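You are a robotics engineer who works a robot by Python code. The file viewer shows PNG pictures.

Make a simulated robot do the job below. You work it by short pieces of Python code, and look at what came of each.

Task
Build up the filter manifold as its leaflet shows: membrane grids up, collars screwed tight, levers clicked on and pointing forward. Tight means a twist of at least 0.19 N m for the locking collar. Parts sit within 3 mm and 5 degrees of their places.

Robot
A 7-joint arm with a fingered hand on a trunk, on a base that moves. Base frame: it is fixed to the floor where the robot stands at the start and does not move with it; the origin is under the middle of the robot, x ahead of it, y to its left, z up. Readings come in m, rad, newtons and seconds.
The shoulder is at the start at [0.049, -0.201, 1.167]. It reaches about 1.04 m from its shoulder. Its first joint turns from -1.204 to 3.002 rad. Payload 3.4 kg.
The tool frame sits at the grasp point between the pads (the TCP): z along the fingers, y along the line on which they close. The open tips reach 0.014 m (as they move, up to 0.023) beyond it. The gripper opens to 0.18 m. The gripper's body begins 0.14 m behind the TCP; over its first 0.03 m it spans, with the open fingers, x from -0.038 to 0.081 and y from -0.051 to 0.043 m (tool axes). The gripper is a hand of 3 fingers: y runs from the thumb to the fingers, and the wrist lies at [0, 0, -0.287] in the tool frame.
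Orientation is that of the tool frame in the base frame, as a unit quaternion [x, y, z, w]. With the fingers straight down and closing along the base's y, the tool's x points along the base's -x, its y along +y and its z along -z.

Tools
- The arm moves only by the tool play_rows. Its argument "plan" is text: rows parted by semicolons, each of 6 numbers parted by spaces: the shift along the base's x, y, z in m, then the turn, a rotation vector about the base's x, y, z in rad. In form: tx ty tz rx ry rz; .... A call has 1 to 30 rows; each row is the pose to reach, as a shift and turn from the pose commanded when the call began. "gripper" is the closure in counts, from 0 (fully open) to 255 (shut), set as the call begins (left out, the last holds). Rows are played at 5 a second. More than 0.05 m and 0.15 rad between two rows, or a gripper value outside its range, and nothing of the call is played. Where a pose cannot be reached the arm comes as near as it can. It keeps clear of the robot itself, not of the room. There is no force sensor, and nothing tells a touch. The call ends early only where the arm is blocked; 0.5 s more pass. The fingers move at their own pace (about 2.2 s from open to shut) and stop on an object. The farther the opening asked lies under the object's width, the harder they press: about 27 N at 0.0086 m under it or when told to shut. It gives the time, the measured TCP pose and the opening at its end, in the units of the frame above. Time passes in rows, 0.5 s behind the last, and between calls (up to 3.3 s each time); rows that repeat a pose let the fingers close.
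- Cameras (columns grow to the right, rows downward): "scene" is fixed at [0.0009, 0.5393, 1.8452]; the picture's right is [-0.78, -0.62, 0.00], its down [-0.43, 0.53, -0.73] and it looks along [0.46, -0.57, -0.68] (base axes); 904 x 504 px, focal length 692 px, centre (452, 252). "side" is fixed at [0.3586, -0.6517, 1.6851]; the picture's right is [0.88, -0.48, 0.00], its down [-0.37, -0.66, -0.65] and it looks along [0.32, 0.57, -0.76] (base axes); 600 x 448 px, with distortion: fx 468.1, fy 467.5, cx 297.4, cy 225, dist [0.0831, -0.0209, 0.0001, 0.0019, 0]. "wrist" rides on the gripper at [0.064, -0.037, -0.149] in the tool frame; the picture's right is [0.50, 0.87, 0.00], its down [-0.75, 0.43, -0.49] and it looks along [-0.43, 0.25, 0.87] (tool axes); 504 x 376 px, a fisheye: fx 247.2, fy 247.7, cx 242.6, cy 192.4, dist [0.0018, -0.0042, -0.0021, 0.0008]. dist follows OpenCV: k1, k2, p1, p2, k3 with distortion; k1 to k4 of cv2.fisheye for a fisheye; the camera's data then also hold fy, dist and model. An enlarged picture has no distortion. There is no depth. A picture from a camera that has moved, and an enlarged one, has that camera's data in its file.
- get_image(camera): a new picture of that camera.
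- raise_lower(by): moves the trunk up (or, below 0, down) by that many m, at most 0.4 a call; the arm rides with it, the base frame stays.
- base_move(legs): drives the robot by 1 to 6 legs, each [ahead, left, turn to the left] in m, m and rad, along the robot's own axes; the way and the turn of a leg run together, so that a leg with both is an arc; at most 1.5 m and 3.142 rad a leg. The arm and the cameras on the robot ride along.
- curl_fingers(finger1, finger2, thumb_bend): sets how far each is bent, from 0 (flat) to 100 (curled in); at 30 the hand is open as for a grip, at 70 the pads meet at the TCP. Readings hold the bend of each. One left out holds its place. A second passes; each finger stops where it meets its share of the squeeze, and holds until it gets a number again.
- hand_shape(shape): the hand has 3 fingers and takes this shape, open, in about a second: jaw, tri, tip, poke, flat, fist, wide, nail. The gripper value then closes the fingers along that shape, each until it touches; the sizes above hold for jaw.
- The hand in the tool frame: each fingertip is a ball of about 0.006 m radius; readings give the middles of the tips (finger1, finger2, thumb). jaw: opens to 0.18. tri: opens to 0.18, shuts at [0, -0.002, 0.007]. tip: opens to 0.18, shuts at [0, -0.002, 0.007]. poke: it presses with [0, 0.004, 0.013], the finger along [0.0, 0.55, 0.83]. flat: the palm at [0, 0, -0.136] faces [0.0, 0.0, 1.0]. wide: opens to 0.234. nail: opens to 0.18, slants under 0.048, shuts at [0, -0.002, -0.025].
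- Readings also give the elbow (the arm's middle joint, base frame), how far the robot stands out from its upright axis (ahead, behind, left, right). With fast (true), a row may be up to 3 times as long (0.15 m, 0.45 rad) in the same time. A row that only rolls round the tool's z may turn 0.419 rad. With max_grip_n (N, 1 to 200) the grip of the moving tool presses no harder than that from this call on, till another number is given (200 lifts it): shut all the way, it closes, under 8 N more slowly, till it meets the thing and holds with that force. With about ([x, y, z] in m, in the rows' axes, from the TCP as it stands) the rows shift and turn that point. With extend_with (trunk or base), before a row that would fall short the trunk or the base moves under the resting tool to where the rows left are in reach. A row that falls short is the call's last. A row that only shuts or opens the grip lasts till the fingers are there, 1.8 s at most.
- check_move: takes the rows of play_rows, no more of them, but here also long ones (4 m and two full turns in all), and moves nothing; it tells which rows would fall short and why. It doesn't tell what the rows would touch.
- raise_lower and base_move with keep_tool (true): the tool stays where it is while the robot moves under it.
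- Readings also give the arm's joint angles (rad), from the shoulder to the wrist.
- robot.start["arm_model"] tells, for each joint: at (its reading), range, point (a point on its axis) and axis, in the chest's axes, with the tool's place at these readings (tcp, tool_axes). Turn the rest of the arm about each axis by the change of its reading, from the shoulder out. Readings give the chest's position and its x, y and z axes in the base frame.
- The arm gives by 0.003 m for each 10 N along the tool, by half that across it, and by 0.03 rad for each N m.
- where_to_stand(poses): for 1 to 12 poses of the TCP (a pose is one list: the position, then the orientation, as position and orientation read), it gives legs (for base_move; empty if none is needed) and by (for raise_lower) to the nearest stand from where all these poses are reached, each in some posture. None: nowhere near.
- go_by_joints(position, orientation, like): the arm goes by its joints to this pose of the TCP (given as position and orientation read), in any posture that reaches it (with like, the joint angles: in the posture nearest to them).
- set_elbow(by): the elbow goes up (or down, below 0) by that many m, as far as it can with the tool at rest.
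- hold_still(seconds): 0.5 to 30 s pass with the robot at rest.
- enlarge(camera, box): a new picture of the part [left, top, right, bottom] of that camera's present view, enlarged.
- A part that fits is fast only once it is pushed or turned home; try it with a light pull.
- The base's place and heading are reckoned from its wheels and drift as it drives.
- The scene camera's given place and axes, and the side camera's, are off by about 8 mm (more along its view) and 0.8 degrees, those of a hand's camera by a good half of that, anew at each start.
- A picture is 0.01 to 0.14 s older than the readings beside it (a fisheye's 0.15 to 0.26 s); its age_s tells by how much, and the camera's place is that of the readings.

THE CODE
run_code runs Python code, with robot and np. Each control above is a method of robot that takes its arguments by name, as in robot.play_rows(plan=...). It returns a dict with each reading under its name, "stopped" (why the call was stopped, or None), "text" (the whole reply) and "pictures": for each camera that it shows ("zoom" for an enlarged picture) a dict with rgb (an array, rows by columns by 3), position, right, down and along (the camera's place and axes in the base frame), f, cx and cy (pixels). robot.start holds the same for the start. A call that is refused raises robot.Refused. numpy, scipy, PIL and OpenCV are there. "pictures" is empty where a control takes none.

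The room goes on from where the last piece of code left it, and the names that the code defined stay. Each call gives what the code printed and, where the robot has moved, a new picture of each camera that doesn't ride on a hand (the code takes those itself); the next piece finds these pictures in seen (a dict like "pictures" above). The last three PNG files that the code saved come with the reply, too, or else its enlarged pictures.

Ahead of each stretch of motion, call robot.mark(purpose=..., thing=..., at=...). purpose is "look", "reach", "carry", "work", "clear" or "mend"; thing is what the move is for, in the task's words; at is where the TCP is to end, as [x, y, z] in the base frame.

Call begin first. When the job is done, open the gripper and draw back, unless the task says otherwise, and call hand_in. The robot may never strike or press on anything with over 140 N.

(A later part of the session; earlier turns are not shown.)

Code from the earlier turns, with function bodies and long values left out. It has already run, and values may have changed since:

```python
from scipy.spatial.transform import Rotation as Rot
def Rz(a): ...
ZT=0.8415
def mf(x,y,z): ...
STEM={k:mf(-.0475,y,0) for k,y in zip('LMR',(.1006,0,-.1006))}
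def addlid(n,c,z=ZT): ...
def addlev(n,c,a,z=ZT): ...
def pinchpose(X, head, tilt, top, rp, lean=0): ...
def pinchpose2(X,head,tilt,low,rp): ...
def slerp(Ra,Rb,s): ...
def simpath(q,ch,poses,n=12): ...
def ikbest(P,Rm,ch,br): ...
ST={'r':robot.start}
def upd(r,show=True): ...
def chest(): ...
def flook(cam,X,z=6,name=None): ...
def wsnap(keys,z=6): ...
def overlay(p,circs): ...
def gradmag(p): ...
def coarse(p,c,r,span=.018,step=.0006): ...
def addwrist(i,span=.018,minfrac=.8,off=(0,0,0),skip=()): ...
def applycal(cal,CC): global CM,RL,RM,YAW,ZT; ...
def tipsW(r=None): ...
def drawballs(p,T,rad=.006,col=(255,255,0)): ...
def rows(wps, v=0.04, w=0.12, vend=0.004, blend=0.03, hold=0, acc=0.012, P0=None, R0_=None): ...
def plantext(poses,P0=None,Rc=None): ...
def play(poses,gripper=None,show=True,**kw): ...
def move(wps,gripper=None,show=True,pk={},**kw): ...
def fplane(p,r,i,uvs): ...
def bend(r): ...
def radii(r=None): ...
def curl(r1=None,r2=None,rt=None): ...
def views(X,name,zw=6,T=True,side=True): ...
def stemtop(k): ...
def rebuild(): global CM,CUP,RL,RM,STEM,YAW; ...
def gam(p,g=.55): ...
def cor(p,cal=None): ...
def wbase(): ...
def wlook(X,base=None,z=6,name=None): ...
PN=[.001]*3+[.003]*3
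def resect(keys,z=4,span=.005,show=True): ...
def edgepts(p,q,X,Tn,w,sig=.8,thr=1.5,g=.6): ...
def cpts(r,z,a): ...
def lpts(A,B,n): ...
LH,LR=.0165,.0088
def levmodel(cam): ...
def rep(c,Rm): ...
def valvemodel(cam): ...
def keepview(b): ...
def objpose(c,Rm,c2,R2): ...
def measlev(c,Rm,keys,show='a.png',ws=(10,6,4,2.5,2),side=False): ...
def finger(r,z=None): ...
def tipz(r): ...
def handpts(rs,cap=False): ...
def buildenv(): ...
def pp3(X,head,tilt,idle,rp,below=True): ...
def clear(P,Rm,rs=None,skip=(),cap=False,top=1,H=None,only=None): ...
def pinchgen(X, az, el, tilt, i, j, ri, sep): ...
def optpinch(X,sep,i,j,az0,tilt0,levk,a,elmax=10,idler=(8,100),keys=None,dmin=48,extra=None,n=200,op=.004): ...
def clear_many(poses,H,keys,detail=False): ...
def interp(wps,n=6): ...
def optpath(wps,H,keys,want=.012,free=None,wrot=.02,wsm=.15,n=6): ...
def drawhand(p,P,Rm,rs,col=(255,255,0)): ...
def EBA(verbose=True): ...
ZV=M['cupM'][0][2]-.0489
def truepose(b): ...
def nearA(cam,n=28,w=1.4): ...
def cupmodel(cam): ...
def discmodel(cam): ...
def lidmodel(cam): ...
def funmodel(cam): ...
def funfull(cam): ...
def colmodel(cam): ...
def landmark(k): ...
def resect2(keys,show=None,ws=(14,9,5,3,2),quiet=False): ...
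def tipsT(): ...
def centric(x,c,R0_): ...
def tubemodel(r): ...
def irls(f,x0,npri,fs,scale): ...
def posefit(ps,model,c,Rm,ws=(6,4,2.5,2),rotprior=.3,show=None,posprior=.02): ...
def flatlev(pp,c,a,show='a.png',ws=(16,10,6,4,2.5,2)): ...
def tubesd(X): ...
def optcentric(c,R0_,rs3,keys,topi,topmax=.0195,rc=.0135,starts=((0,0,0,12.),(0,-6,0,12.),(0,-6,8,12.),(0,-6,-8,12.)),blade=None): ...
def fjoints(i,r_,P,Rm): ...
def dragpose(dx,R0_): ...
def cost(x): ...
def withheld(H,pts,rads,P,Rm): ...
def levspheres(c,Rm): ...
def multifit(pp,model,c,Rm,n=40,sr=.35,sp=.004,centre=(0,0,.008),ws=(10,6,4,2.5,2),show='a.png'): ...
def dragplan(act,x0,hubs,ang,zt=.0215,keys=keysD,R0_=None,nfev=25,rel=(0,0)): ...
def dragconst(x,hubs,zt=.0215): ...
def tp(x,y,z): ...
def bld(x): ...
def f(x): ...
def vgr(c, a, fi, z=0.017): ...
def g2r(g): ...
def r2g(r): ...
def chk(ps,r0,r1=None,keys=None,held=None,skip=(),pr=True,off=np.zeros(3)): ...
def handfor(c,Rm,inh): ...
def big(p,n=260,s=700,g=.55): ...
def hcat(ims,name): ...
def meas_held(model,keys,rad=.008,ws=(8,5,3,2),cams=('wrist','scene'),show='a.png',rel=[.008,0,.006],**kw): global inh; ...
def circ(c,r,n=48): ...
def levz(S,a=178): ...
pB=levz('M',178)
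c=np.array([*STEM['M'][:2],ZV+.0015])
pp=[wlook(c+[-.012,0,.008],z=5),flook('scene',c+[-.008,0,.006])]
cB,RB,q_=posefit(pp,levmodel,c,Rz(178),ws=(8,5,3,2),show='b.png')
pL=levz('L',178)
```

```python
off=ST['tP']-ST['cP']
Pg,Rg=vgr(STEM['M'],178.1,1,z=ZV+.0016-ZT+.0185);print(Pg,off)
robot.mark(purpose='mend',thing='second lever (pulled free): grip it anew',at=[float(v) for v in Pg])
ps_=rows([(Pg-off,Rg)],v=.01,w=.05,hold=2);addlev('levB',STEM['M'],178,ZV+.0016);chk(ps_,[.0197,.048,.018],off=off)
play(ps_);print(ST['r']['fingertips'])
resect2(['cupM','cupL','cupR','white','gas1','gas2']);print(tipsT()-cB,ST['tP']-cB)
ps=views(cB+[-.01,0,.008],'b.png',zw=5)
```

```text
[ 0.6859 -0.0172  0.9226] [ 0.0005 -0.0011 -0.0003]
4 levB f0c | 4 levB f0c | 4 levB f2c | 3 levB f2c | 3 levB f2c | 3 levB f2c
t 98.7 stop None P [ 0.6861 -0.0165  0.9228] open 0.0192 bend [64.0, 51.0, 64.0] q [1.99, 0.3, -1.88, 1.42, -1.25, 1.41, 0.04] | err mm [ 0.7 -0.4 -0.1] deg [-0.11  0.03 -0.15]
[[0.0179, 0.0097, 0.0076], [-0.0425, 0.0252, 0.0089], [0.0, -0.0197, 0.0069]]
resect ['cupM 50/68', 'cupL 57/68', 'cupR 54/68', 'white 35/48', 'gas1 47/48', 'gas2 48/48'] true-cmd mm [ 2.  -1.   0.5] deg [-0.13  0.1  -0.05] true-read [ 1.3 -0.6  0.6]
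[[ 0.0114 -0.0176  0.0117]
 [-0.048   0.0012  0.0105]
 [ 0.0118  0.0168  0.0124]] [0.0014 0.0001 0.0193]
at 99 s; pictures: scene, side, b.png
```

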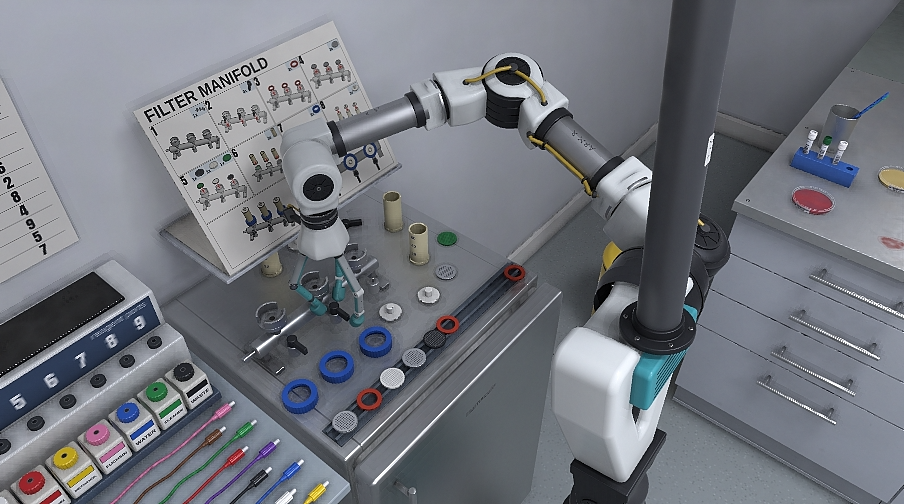

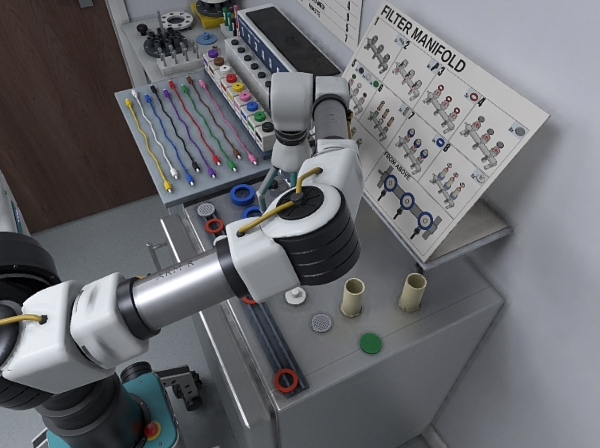

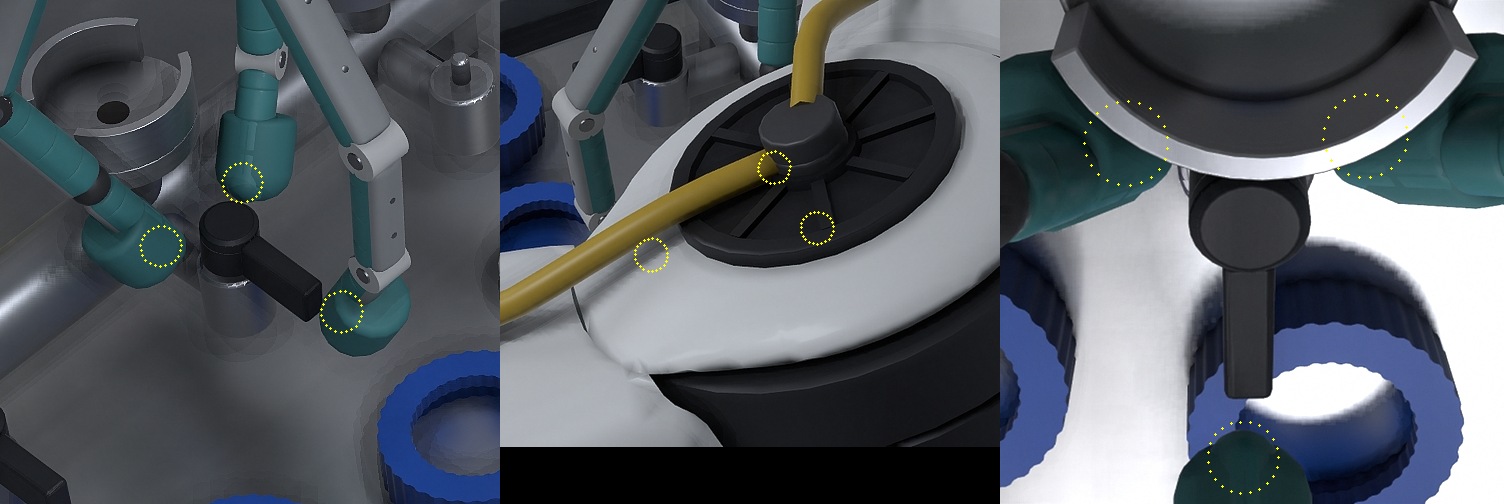

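```python
move([(ST['cP']+[-.0018,0,-.003],ST['cR'])],v=.003,hold=0,pk=dict(max_grip_n=200))
curl(.008,.036,.008);print(ST['r']['fingertips'])
resect2(['cupM','cupL','cupR','white','gas1','gas2'],quiet=True);inh=(ST['tR'].T@(cB-ST['tP']),ST['tR'].T@Rz(178.1))
cB,RB,pp=meas_held(levmodel,['cupM','cupL','cupR','white','gas1','gas2'])
print('to seat mm',(cB-[*STEM['M'][:2],ZV])*1000,tipsT()-cB)
```

```text
t 99.5 stop None P [ 0.6852 -0.0163  0.9201] open 0.0192 bend [64.0, 51.0, 64.0] q [1.98, 0.3, -1.88, 1.43, -1.25, 1.4, 0.05] | err mm [ 1.6 -0.2  0.2] deg [-0.11  0.03 -0.15]
t 100.5 stop None P [ 0.685  -0.0152  0.9203] open 0.0064 bend [67.0, 55.0, 69.0] q [1.99, 0.3, -1.88, 1.43, -1.25, 1.4, 0.05] | err mm [1.4 0.9 0.4] deg [ 0.11 -0.03 -0.15]
{'finger1': 69.4, 'finger2': 56.9, 'thumb_bend': 69.4} (array([0.0135, 0.0395, 0.0111]), array([0.0095, 0.0067, 0.008 ]))
[[0.0107, 0.0085, 0.0095], [-0.0345, 0.0192, 0.0067], [0.0, -0.0111, 0.008]]
resect ['cupM 50/68', 'cupL 55/68', 'cupR 54/68', 'white 30/48', 'gas1 47/48', 'gas2 30/48'] true-cmd mm [ 2.1 -0.5  0.6] deg [ 0.02  0.15 -0.06] true-read [ 0.7 -1.4  0.2]
c [ 0.6858 -0.0178  0.9038] yaw 177.0 tilt(axis xy deg) [-3.1  0. ] (135, 0.79) in hand [0.0008 0.0009 0.0167]
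to seat mm [-0.0964 -0.5469  1.3316] [[ 0.0044 -0.0117  0.0072]
 [-0.0396  0.0031  0.0101]
 [ 0.0057  0.0106  0.0087]]
at 101 s; pictures: scene, side, a.png
```

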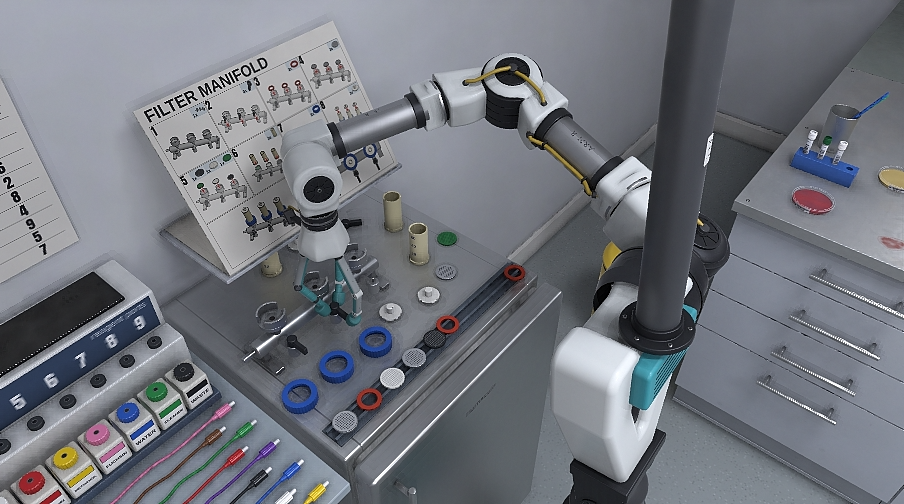

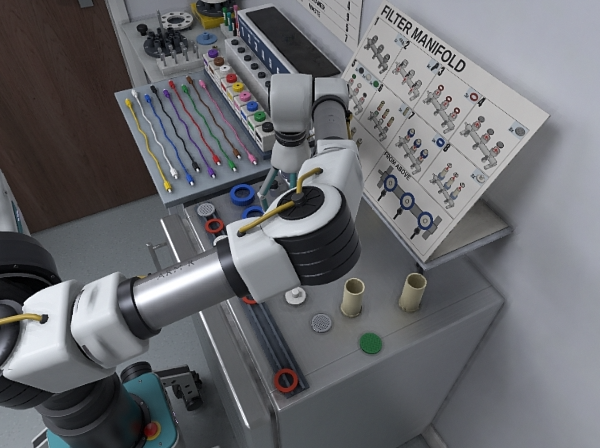

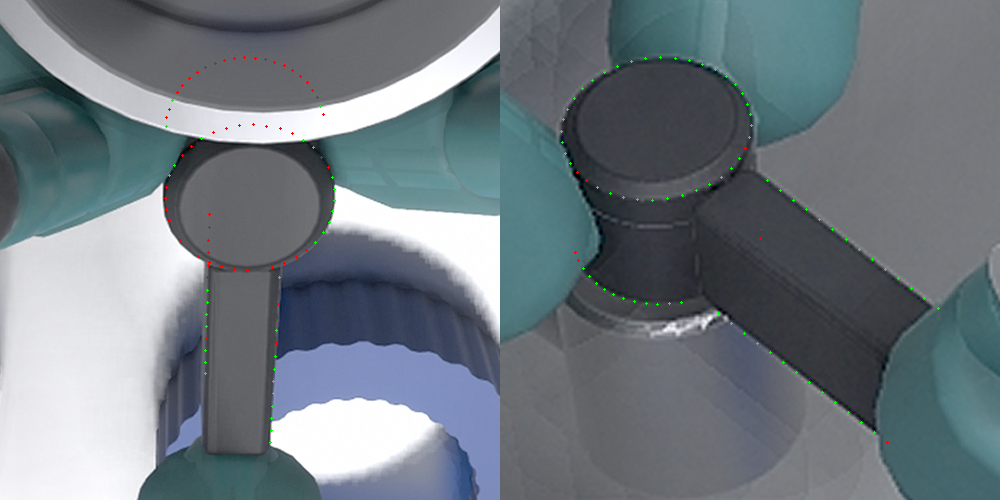

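```python
robot.mark(purpose='mend',thing='second lever (pulled free): lift it clear to press it home again',at=[float(v) for v in ST['cP']+[0,0,.012]])
P1,R1=objpose(cB,RB,[*STEM['M'][:2],ZV+.013],Rz(178.1))
move([(P1,R1)],v=.005,acc=.003,hold=2)
cB,RB,pp=meas_held(levmodel,['cupM','cupL','cupR','white','gas1','gas2'])
print('to seat mm',(cB-[*STEM['M'][:2],ZV])*1000,ST['r']['fingertips'])
```

```text
t 102.1 stop None P [ 0.6841 -0.0138  0.9322] open 0.006 bend [67.0, 56.0, 67.0] q [1.98, 0.28, -1.87, 1.37, -1.2, 1.46, -0.01] | err mm [-0.5  1.8  0.6] deg [ 0.15 -0.18 -0.15]
resect ['cupM 47/68', 'cupL 51/68', 'cupR 52/68', 'white 37/48', 'gas1 48/48', 'gas2 35/48'] true-cmd mm [ 1.1 -0.3  0.3] deg [ 0.08 -0.04 -0.06] true-read [ 1.5 -2.1 -0.3]
c [ 0.6858 -0.0143  0.916 ] yaw -177.0 tilt(axis xy deg) [-1.  -5.2] (118, 0.63) in hand [ 0.     -0.002   0.0159]
to seat mm [-0.1338  2.9356 13.5263] [[0.0112, 0.0054, 0.0072], [-0.033, 0.0206, 0.0074], [-0.0005, -0.0126, 0.0077]]
at 102 s; pictures: scene, side, a.png
```

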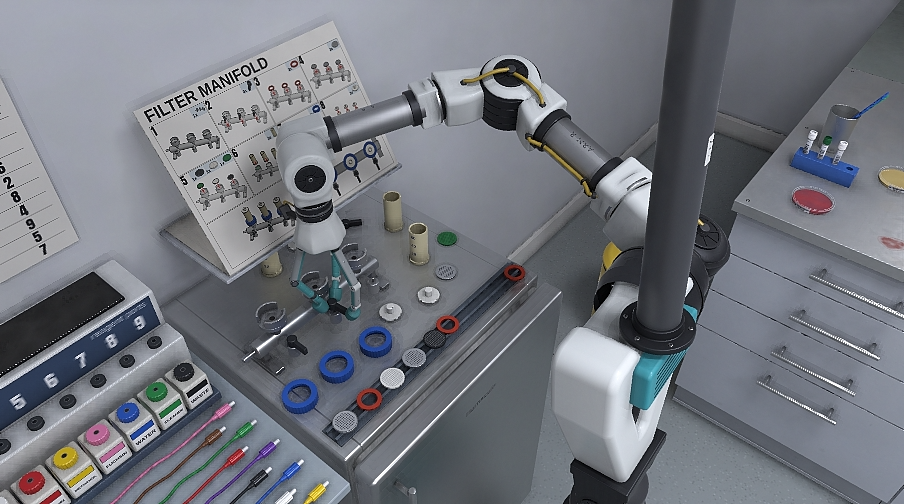

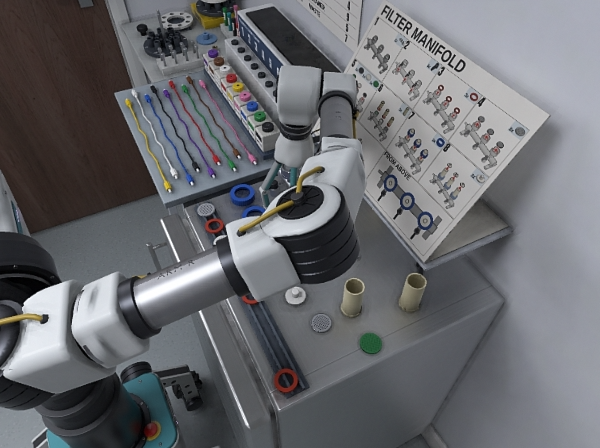

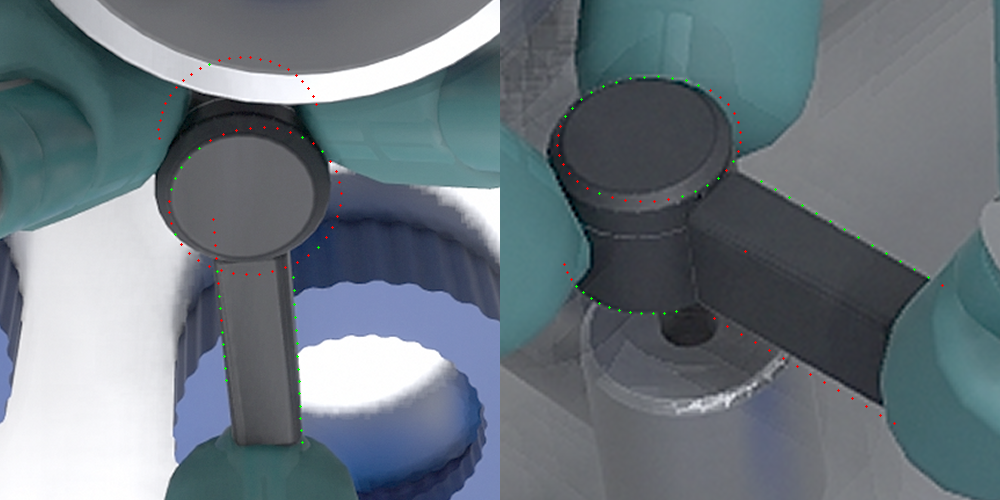

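```python
def bestfit(pp,model,c,Rm,n=6,dc=.0012,dr=3,ws=(10,6,4,2.5,2),show='a.png',**kw):
    rng=np.random.default_rng(1);best=None
    for i in range(n):
        c1=c+(rng.normal(size=3)*dc if i else 0);R1=(Rot.from_rotvec(np.radians(rng.normal(size=3)*dr)).as_matrix() if i else np.eye(3))@Rm
        o=posefit(pp,model,c1,R1,ws=ws,**kw);sc=o[2][0]*o[2][1]
        if best is None or sc>best[0]: best=(sc,o)
    return posefit(pp,model,best[1][0],best[1][1],ws=ws[-2:],show=show,**kw)
cB,RB,q_=bestfit(pp,levmodel,cB,Rz(183));print(rep(cB,RB),q_,(cB-[*STEM['M'][:2],ZV])*1000)
```

```text
c [ 0.6858 -0.0148  0.9166] yaw -175.4 tilt(axis xy deg) [-2.7  2.8] (134, 0.74) [-0.1116  2.3784 14.1746]
at 102 s; pictures: a.png
```

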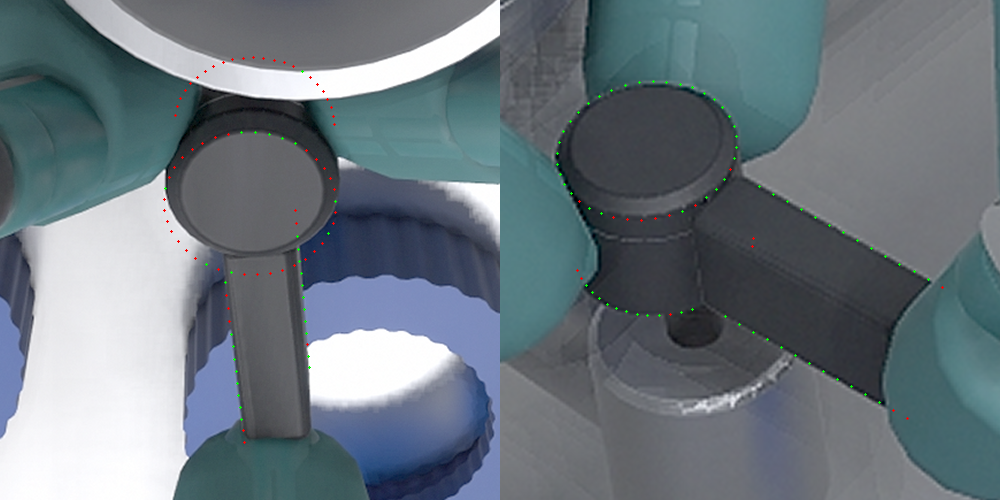

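```python
levmodel0=levmodel
def levmodel2(cam):
    full=np.linspace(0,2*np.pi,40,endpoint=False)
    return [cpts(LR-.0016,LH,full)]+levmodel0(cam)
c1=cB+[.0015,0,0]
cB,RB,q_=bestfit(pp,levmodel2,c1,Rz(184.5),ws=(5,3,2.5,2),n=8,dc=.0007,dr=2);print(rep(cB,RB),q_,(cB-[*STEM['M'][:2],ZV])*1000)
```

```text
c [ 0.6869 -0.0151  0.9155] yaw -176.1 tilt(axis xy deg) [-0.6  2.5] (209, 0.67) [ 0.9244  2.1271 13.0075]
at 102 s; pictures: a.png
```

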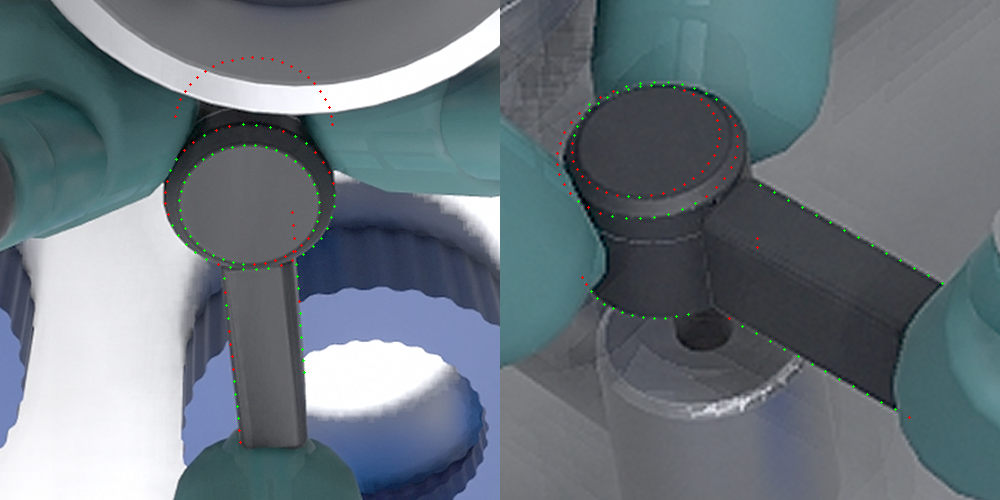

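```python
resect2(['cupM','cupL','cupR','white','gas1','gas2'],show='c.png')
X=cB+RB@[.008,0,.006];pp=[wlook(X,z=6),flook('scene',X)]
o=bestfit(pp,levmodel2,cB,RB,ws=(5,3,2.5,2),n=5,dc=.0005,dr=1.5);print(rep(*o[:2]),o[2],(o[0]-[*STEM['M'][:2],ZV])*1000)
for p in pp:
    o2=bestfit([p],levmodel2,o[0],o[1],ws=(5,3,2.5,2),n=3,dc=.0005,dr=1,show='b.png',posprior=np.array([.005,.005,1e-5]));print(rep(*o2[:2]),o2[2],(o2[0]-[*STEM['M'][:2],ZV])*1000)
```

```text
resect ['cupM 45/68', 'cupL 54/68', 'cupR 52/68', 'white 35/48', 'gas1 48/48', 'gas2 36/48'] true-cmd mm [ 1.1 -0.3  0.3] deg [ 0.07 -0.05 -0.06] true-read [ 1.5 -2.1 -0.3]
c [ 0.6868 -0.0152  0.9154] yaw -176.2 tilt(axis xy deg) [-0.4  2.7] (210, 0.66) [ 0.8371  2.0446 12.9816]
c [ 0.687  -0.0151  0.9154] yaw -176.3 tilt(axis xy deg) [-1.   2.6] (105, 0.75) [ 1.0408  2.0931 12.9819]
c [ 0.6869 -0.0152  0.9154] yaw -174.9 tilt(axis xy deg) [-3.1  1.3] (113, 0.88) [ 0.9088  2.0007 12.9816]
at 102 s; pictures: c.png, a.png, b.png
```

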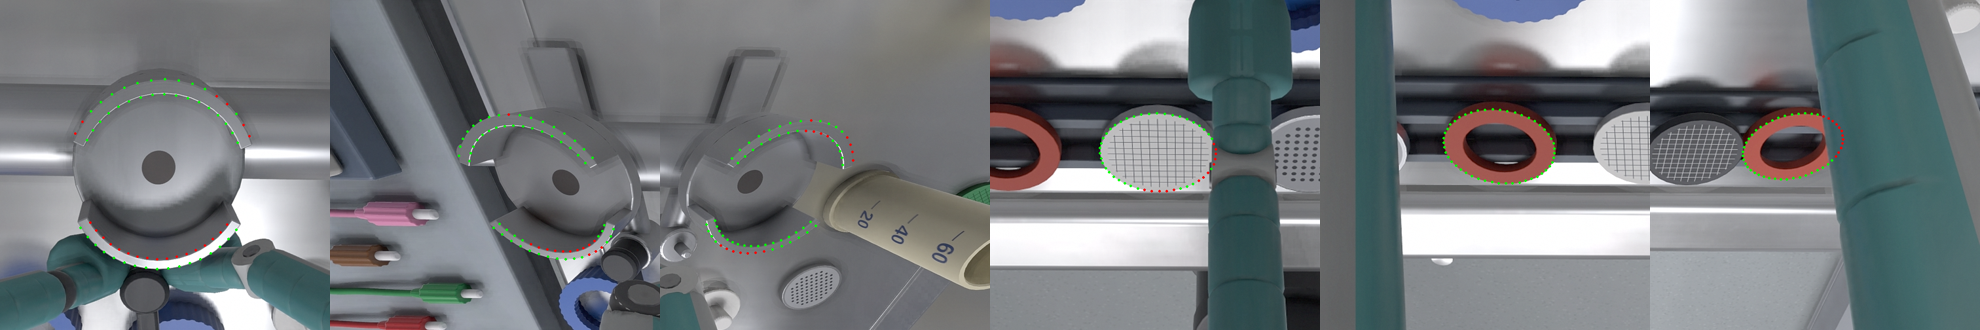

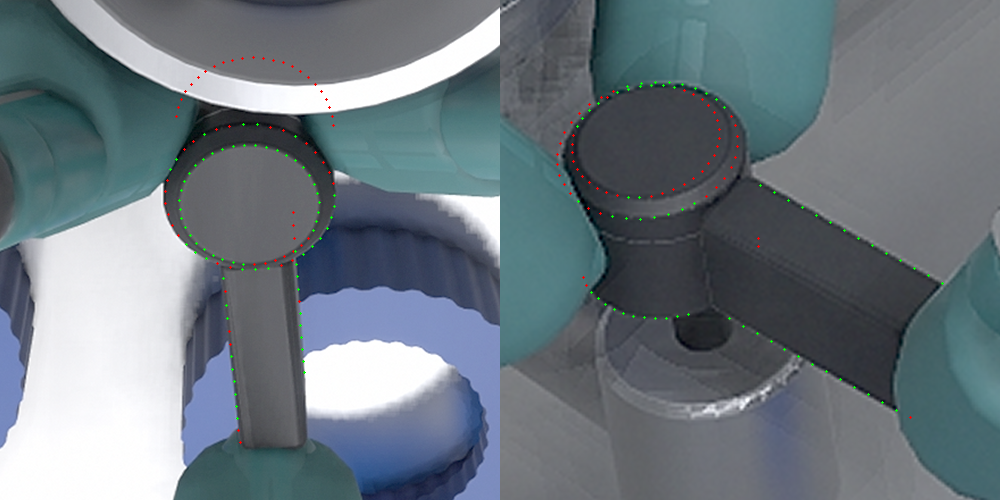

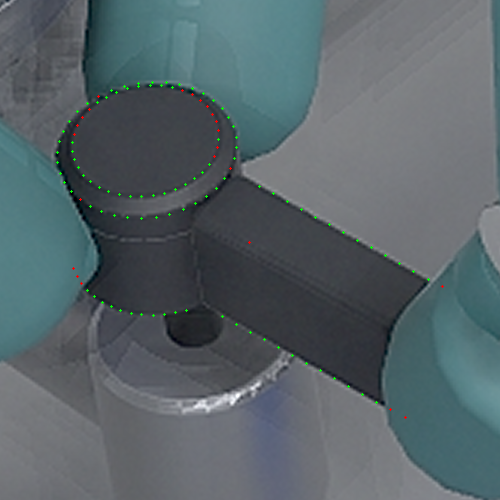

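```python
cB=np.array([.6868,-.0152,.9154]);RB=slerp(o[1],o2[1],.5)
P1,R1=objpose(cB,RB,[*STEM['M'][:2],ZV+.0112],Rz(178.1));inh=(ST['tR'].T@(cB-ST['tP']),ST['tR'].T@RB)
print(clear(P1+[0,0,-.016],R1,[.012,.04,.012],skip=('levB','valveM'),top=2))
robot.mark(purpose='work',thing='second lever, press it onto the middle stem',at=[float(v) for v in P1-[0,0,.012]])
move([(P1,R1)],v=.005,w=.05,acc=.003,hold=2)
cB,RB,pp=meas_held(levmodel2,['cupM','cupL','cupR','white','gas1','gas2'],ws=(5,3,2.5,2))
print('to seat mm',(cB-[*STEM['M'][:2],ZV])*1000,ST['r']['fingertips'])
```

```text
[(0.00647, 'cupM', 'f2b'), (0.02266, 'tube', 'f2c')]
t 103.8 stop None P [ 0.6833 -0.0172  0.9304] open 0.0059 bend [67.0, 55.0, 68.0] q [1.96, 0.31, -1.86, 1.37, -1.18, 1.44, 0.06] | err mm [-0.8  0.8  0.5] deg [ 0.12 -0.08 -0.11]
resect ['cupM 45/68', 'cupL 52/68', 'cupR 56/68', 'white 22/48', 'gas1 48/48', 'gas2 21/48'] true-cmd mm [ 0.5 -1.6 -1.1] deg [ 0.12  0.09 -0.04] true-read [ 1.3 -2.4 -1.6]
c [ 0.6835 -0.0195  0.9127] yaw 174.1 tilt(axis xy deg) [4.2 2.8] (104, 0.5) in hand [0.0006 0.0004 0.0162]
to seat mm [-2.4374 -2.3066 10.2357] [[0.0095, 0.0067, 0.0084], [-0.0346, 0.0198, 0.0075], [0.0, -0.0105, 0.0063]]
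at 104 s; pictures: scene, side, a.png
```

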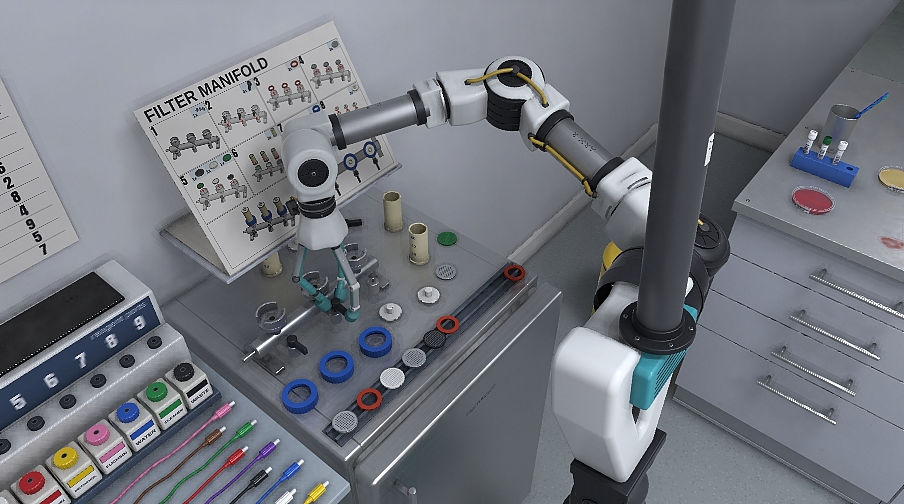

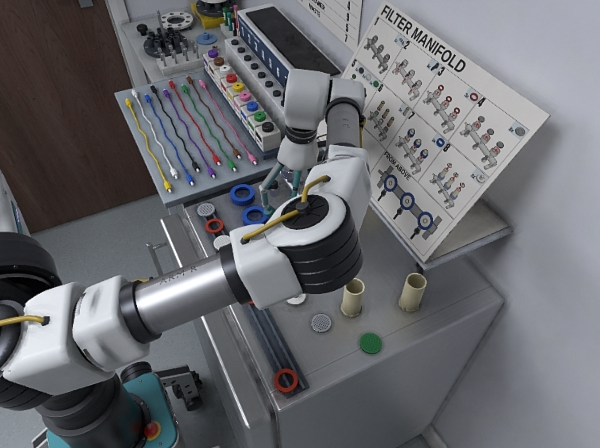

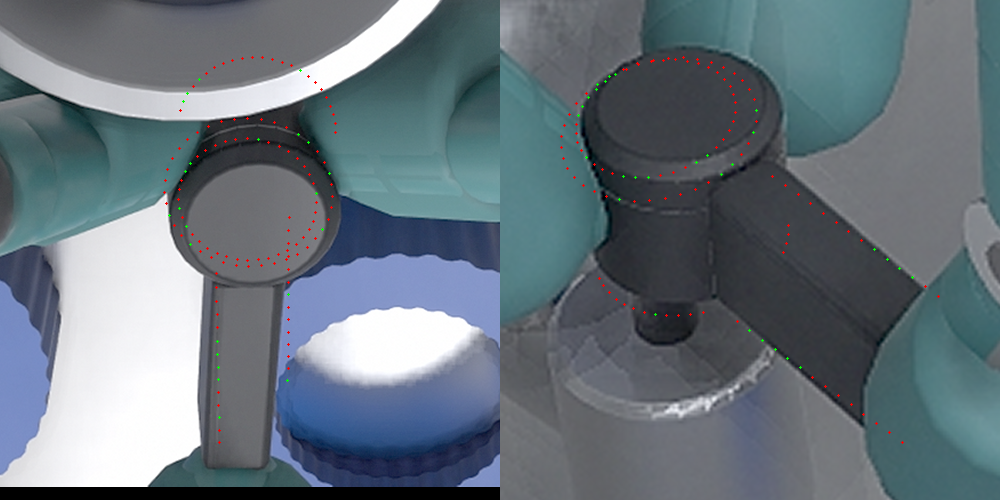

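```python
cB,RB,q_=bestfit(pp,levmodel2,np.array([.6835,-.0195,.9142]),Rz(173),ws=(10,6,4,2.5,2),n=10,dc=.001,dr=2);print(rep(cB,RB),q_,(cB-[*STEM['M'][:2],ZV])*1000)
```

```text
c [ 0.682  -0.019   0.9152] yaw 170.0 tilt(axis xy deg) [ 3.9 -2. ] (202, 0.69) [-3.9747 -1.7764 12.7289]
at 104 s; pictures: a.png
```

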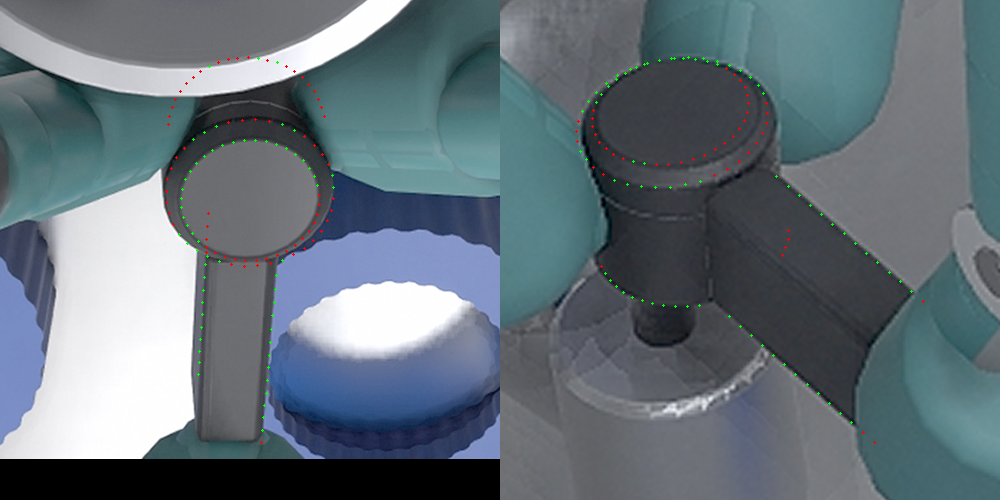

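```python
inh=(ST['tR'].T@(cB-ST['tP']),ST['tR'].T@RB)
curl(.0108,.0388,.0108);print(ST['r']['fingertips'])
def meas_held(model,keys,cams=('wrist','scene'),show='a.png',rel=[.008,0,.006],n=8,dc=.0012,dr=2.5,ws=(10,6,4,2.5,2),**kw):
    global inh
    resect2(keys);c0=ST['tP']+ST['tR']@inh[0];R0_=ST['tR']@inh[1];X=c0+R0_@rel
    pp=[wlook(X,z=6) if c=='wrist' else flook(c,X) for c in cams]
    c,Rm,q_=bestfit(pp,model,c0,R0_,ws=ws,show=show,n=n,dc=dc,dr=dr,**kw);inh=(ST['tR'].T@(c-ST['tP']),ST['tR'].T@Rm)
    print(rep(c,Rm),q_,'in hand',inh[0]);return c,Rm,pp
KM=['cupM','cupL','cupR','white','gas1','gas2']
cB,RB,pp=meas_held(levmodel2,KM)
print('to seat mm',(cB-[*STEM['M'][:2],ZV])*1000,ST['r']['fingertips'])
```

```text
t 105.2 stop None P [ 0.6833 -0.0172  0.9304] open 0.0075 bend [66.0, 54.0, 68.0] q [1.96, 0.31, -1.86, 1.37, -1.18, 1.44, 0.06] | err mm [-0.8  0.8  0.5] deg [ 0.01 -0.04  0.  ]
{'finger1': 68.2, 'finger2': 55.6, 'thumb_bend': 68.2} (array([0.0147, 0.043 , 0.01  ]), array([0.0095, 0.0056, 0.0069]))
[[0.0114, 0.0096, 0.0095], [-0.0372, 0.0215, 0.0056], [-0.0002, -0.01, 0.0069]]
resect ['cupM 48/68', 'cupL 54/68', 'cupR 56/68', 'white 20/48', 'gas1 48/48', 'gas2 23/48'] true-cmd mm [ 0.6 -1.7 -1.2] deg [0.01 0.13 0.1 ] true-read [ 1.4 -2.5 -1.6]
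c [ 0.6797 -0.0192  0.916 ] yaw 170.1 tilt(axis xy deg) [ 3.1 -5.6] (166, 0.7) in hand [-0.0031  0.0023  0.0131]
to seat mm [-6.2148 -1.9603 13.5579] [[0.0114, 0.0096, 0.0095], [-0.0372, 0.0215, 0.0056], [-0.0002, -0.01, 0.0069]]
at 105 s; pictures: scene, side, a.png
```

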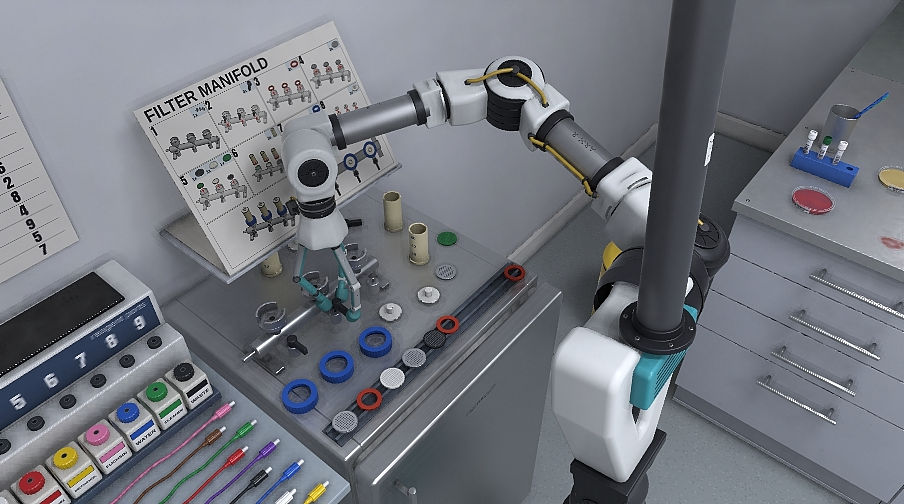

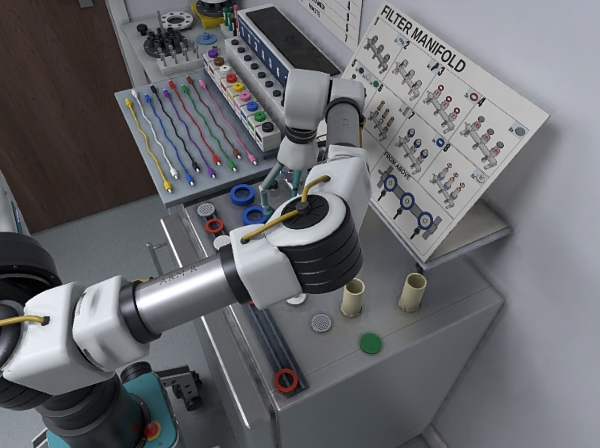

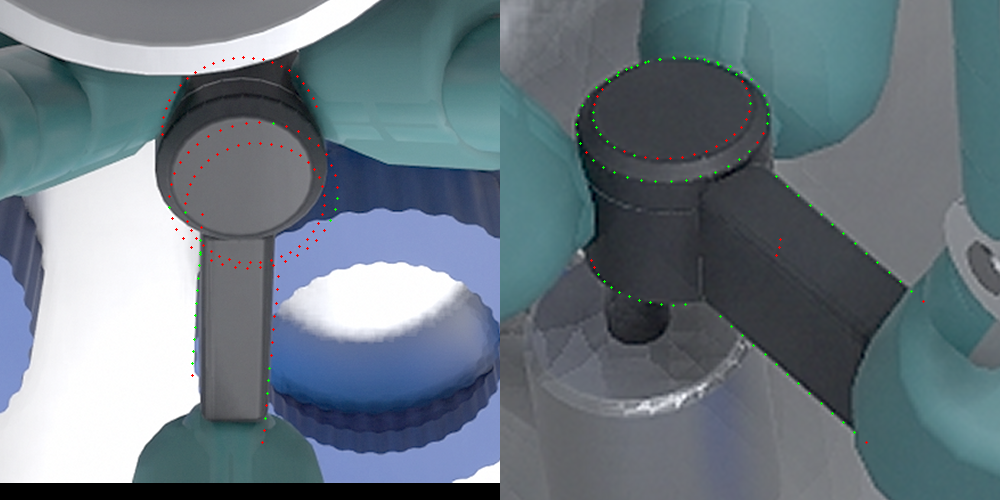

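```python
r=robot.get_image(camera='wrist');print(r['text'][:700])
if 'fingertips' in r: upd(r)
cB,RB,pp=meas_held(levmodel2,KM,n=12,dc=.0018)
print('to seat mm',(cB-[*STEM['M'][:2],ZV])*1000,ST['r']['fingertips'])
```

```text
taken
resect ['cupM 44/68', 'cupL 53/68', 'cupR 61/68', 'white 20/48', 'gas1 47/48', 'gas2 23/48'] true-cmd mm [ 0.6 -1.7 -1.2] deg [0.02 0.13 0.11] true-read [ 1.4 -2.5 -1.6]
c [ 0.6796 -0.0191  0.9162] yaw 170.3 tilt(axis xy deg) [ 2.7 -5.4] (160, 0.75) in hand [-0.0032  0.0023  0.013 ]
to seat mm [-6.2954 -1.8937 13.7419] [[0.0114, 0.0096, 0.0095], [-0.0372, 0.0215, 0.0056], [-0.0002, -0.01, 0.0069]]
at 105 s; pictures: a.png
```

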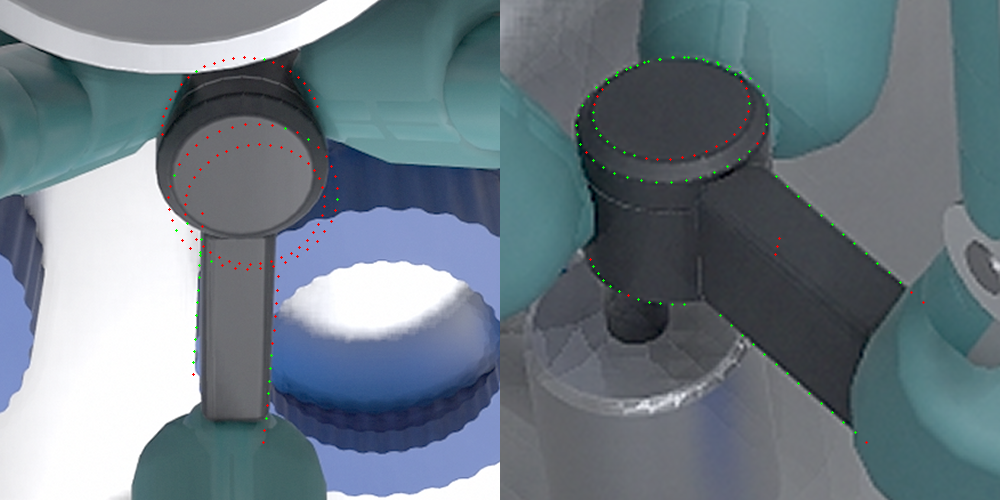

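```python
for i in range(3):
    r=upd(robot.hold_still(seconds=.5),False);print(r['t'],r['bend'],r['fingertips'],radii()[0])
cB,RB,pp=meas_held(levmodel2,KM,n=12,dc=.0018)
print('to seat mm',(cB-[*STEM['M'][:2],ZV])*1000)
```

```text
105.7 [67.0, 54.0, 69.0] [[0.011, 0.0074, 0.0085], [-0.0353, 0.0221, 0.0068], [0.0008, -0.0113, 0.0083]] [0.0132 0.0416 0.0113]
106.2 [67.0, 55.0, 67.0] [[0.0109, 0.0057, 0.0081], [-0.0361, 0.0199, 0.0081], [0.0003, -0.0138, 0.007]] [0.0123 0.0412 0.0138]
106.7 [67.0, 54.0, 68.0] [[0.0118, 0.0067, 0.0079], [-0.0362, 0.0211, 0.0067], [0.0, -0.0121, 0.0083]] [0.0136 0.0419 0.0121]
resect ['cupM 22/68', 'cupL 15/68', 'cupR 24/68', 'white 9/48', 'gas1 8/48', 'gas2 2/48'] true-cmd mm [-1.   1.  -0.7] deg [-0.04  0.24 -0.09] true-read [-0.2  0.2 -1.2]
c [ 0.6788 -0.0172  0.9181] yaw 168.7 tilt(axis xy deg) [10.4 -0.4] (175, 0.66) in hand [-0.0022  0.0025  0.0113]
to seat mm [-7.1132  0.0324 15.6891]
at 107 s; pictures: scene, side, a.png
```

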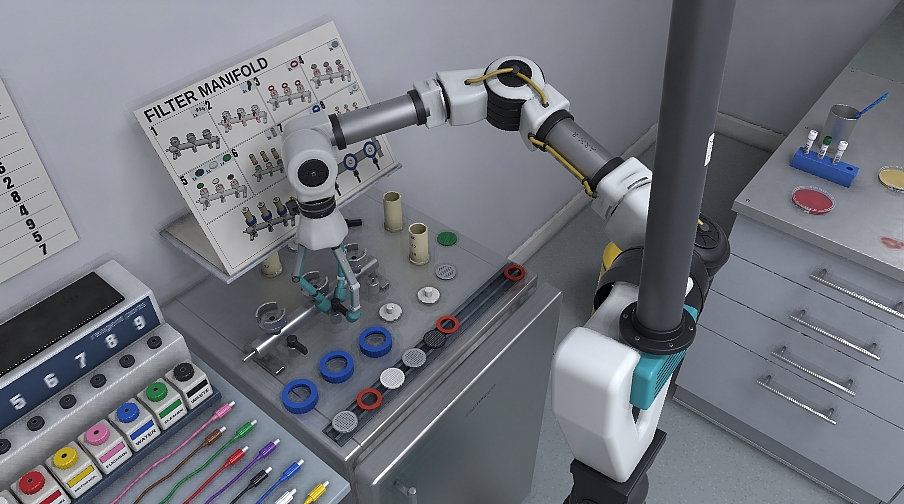

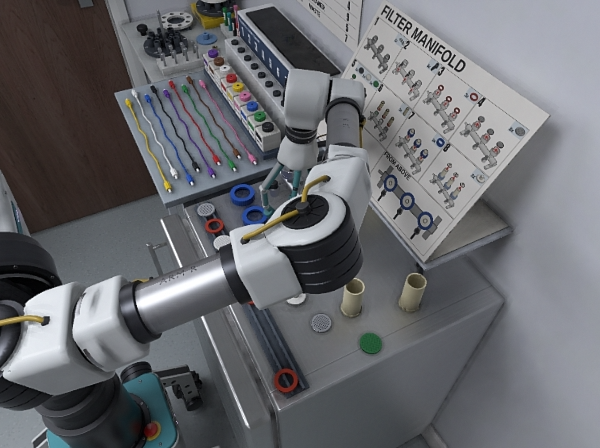

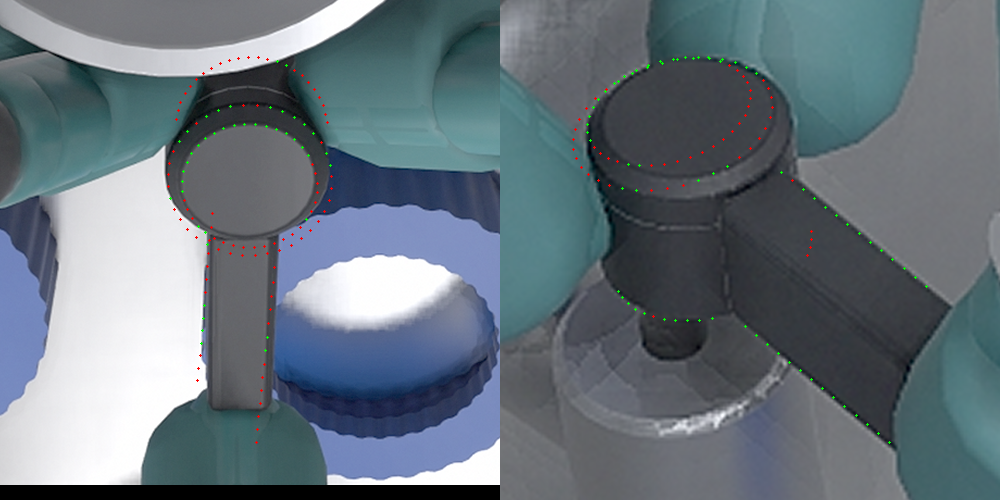

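```python
print(PN,ST['P'],ST['cP'])
resect2(KM,ws=(30,22,14,9,5,3,2),show='c.png')
c0=np.array([.682,-.019,.9145]);X=c0+[-.008,0,.006];pp=[wlook(X,z=6),flook('scene',X)]
cB,RB,q_=bestfit(pp,levmodel2,c0,Rz(170),n=8,dc=.001,dr=2);print(rep(cB,RB),q_,(cB-[*STEM['M'][:2],ZV])*1000)
```

```text
[0.001, 0.001, 0.001, 0.003, 0.003, 0.003] [ 0.6833 -0.0172  0.9304] [ 0.6841 -0.018   0.9299]
resect ['cupM 43/68', 'cupL 54/68', 'cupR 60/68', 'white 22/48', 'gas1 48/48', 'gas2 21/48'] true-cmd mm [ 0.6 -1.7 -1.2] deg [-0.    0.14  0.1 ] true-read [ 1.4 -2.5 -1.6]
c [ 0.6823 -0.019   0.9149] yaw 172.9 tilt(axis xy deg) [ 0.4 -2.5] (215, 0.81) [-3.6048 -1.7827 12.4515]
at 107 s; pictures: c.png, a.png
```

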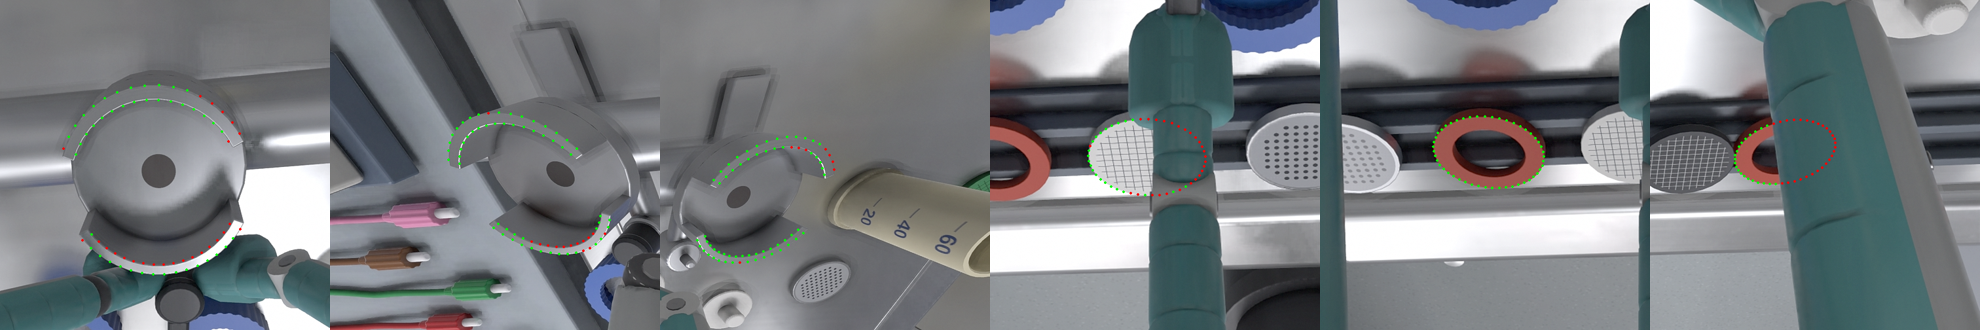

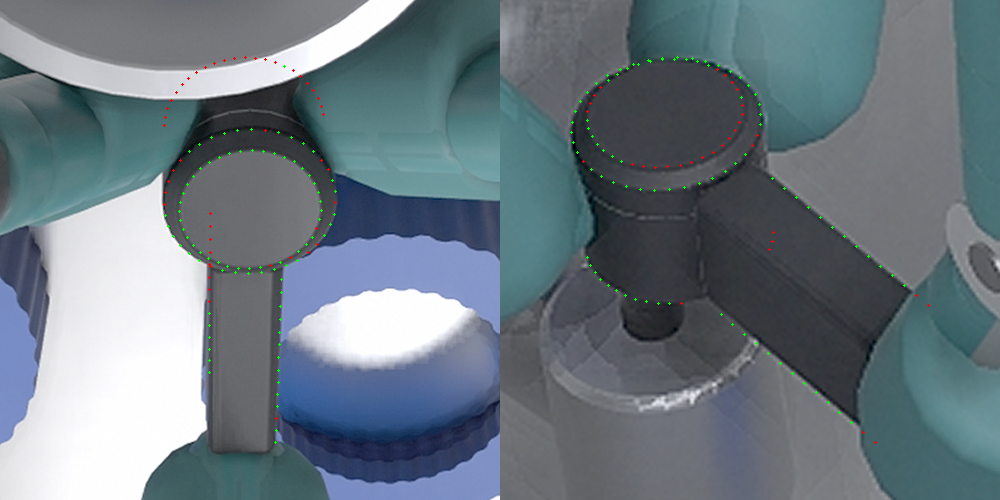

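```python
resect2.__defaults__=(None,(30,22,14,9,5,3,2),False)
inh=(ST['tR'].T@(cB-ST['tP']),ST['tR'].T@RB)
P1,R1=objpose(cB,RB,[*STEM['M'][:2],ZV+.0112],Rz(178.1))
move([(P1,R1)],v=.005,w=.05,acc=.003,hold=2)
cB,RB,pp=meas_held(levmodel2,KM)
print('to seat mm',(cB-[*STEM['M'][:2],ZV])*1000,ST['r']['fingertips'])
```

```text
t 107.9 stop None P [ 0.6868 -0.0153  0.9291] open 0.0066 bend [67.0, 55.0, 68.0] q [1.97, 0.27, -1.87, 1.34, -1.2, 1.48, -0.02] | err mm [-0.7  0.1  0.5] deg [-0.01 -0.09  0.02]
resect ['cupM 36/68', 'cupL 54/68', 'cupR 56/68', 'white 35/48', 'gas1 48/48', 'gas2 36/48'] true-cmd mm [ 0.3 -2.  -0.2] deg [-0.01  0.13  0.01] true-read [ 1.  -2.1 -0.7]
c [ 0.6858 -0.0171  0.9131] yaw 178.7 tilt(axis xy deg) [1.5 1. ] (208, 0.78) in hand [-0.0009  0.0001  0.0154]
to seat mm [-0.1093  0.1316 10.6033] [[0.0114, 0.0065, 0.0076], [-0.0356, 0.0213, 0.0064], [0.0, -0.0121, 0.0083]]
at 108 s; pictures: scene, side, a.png
```

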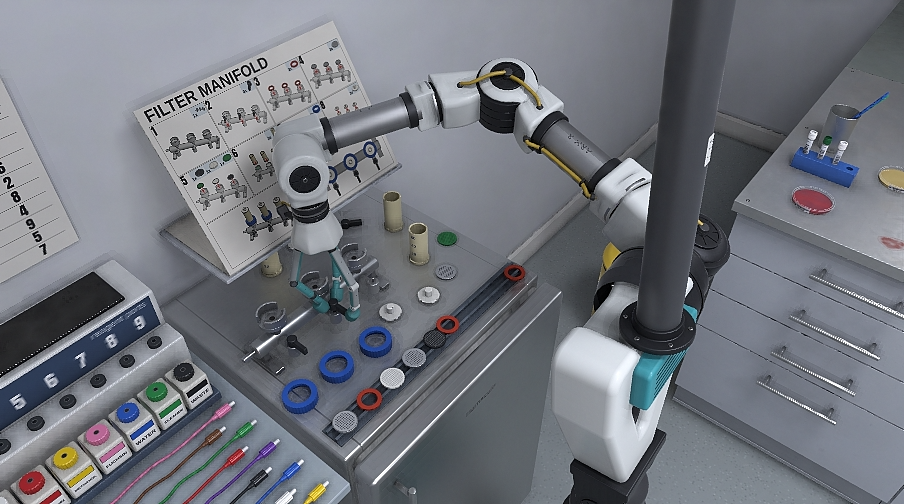

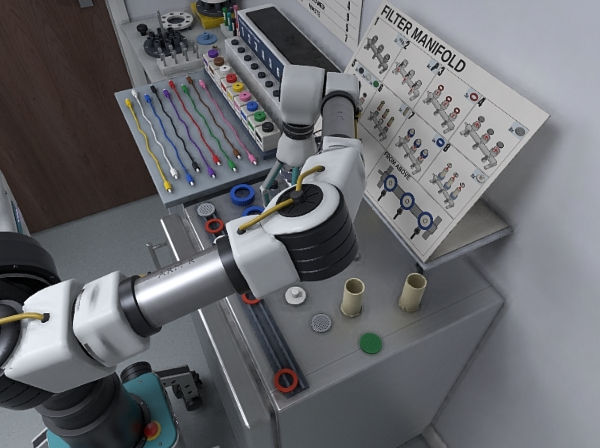

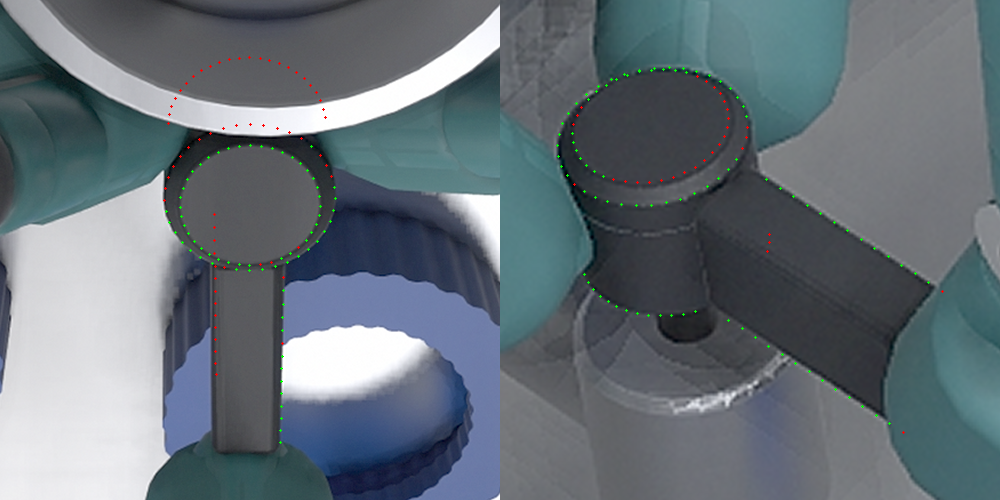

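```python
Z0=ST['cP'].copy()-[0,0,cB[2]-ZV+.0004]
move([(Z0+[0,0,-.0065],ST['cR'])],v=.004,acc=.003,vend=.002,hold=1)
print(radii(),ST['P'][2]-Z0[2]);pA=levz('M')
```

```text
t 109.9 stop None P [ 0.686  -0.0157  0.913 ] open 0.0071 bend [67.0, 54.0, 66.0] q [1.95, 0.27, -1.88, 1.34, -1.21, 1.46, -0.01] | err mm [-1.5 -0.3  1.9] deg [-0.01 -0.09 -0.09]
(array([0.013 , 0.0412, 0.0129]), array([0.0065, 0.0073, 0.0055])) -0.004612272934522044
lever over seat mm -0.3 c [ 0.6859 -0.0173  0.9022] yaw 177.7 tilt(axis xy deg) [0.  0.2] (80, 0.85)
at 110 s; pictures: scene, side, a.png
```

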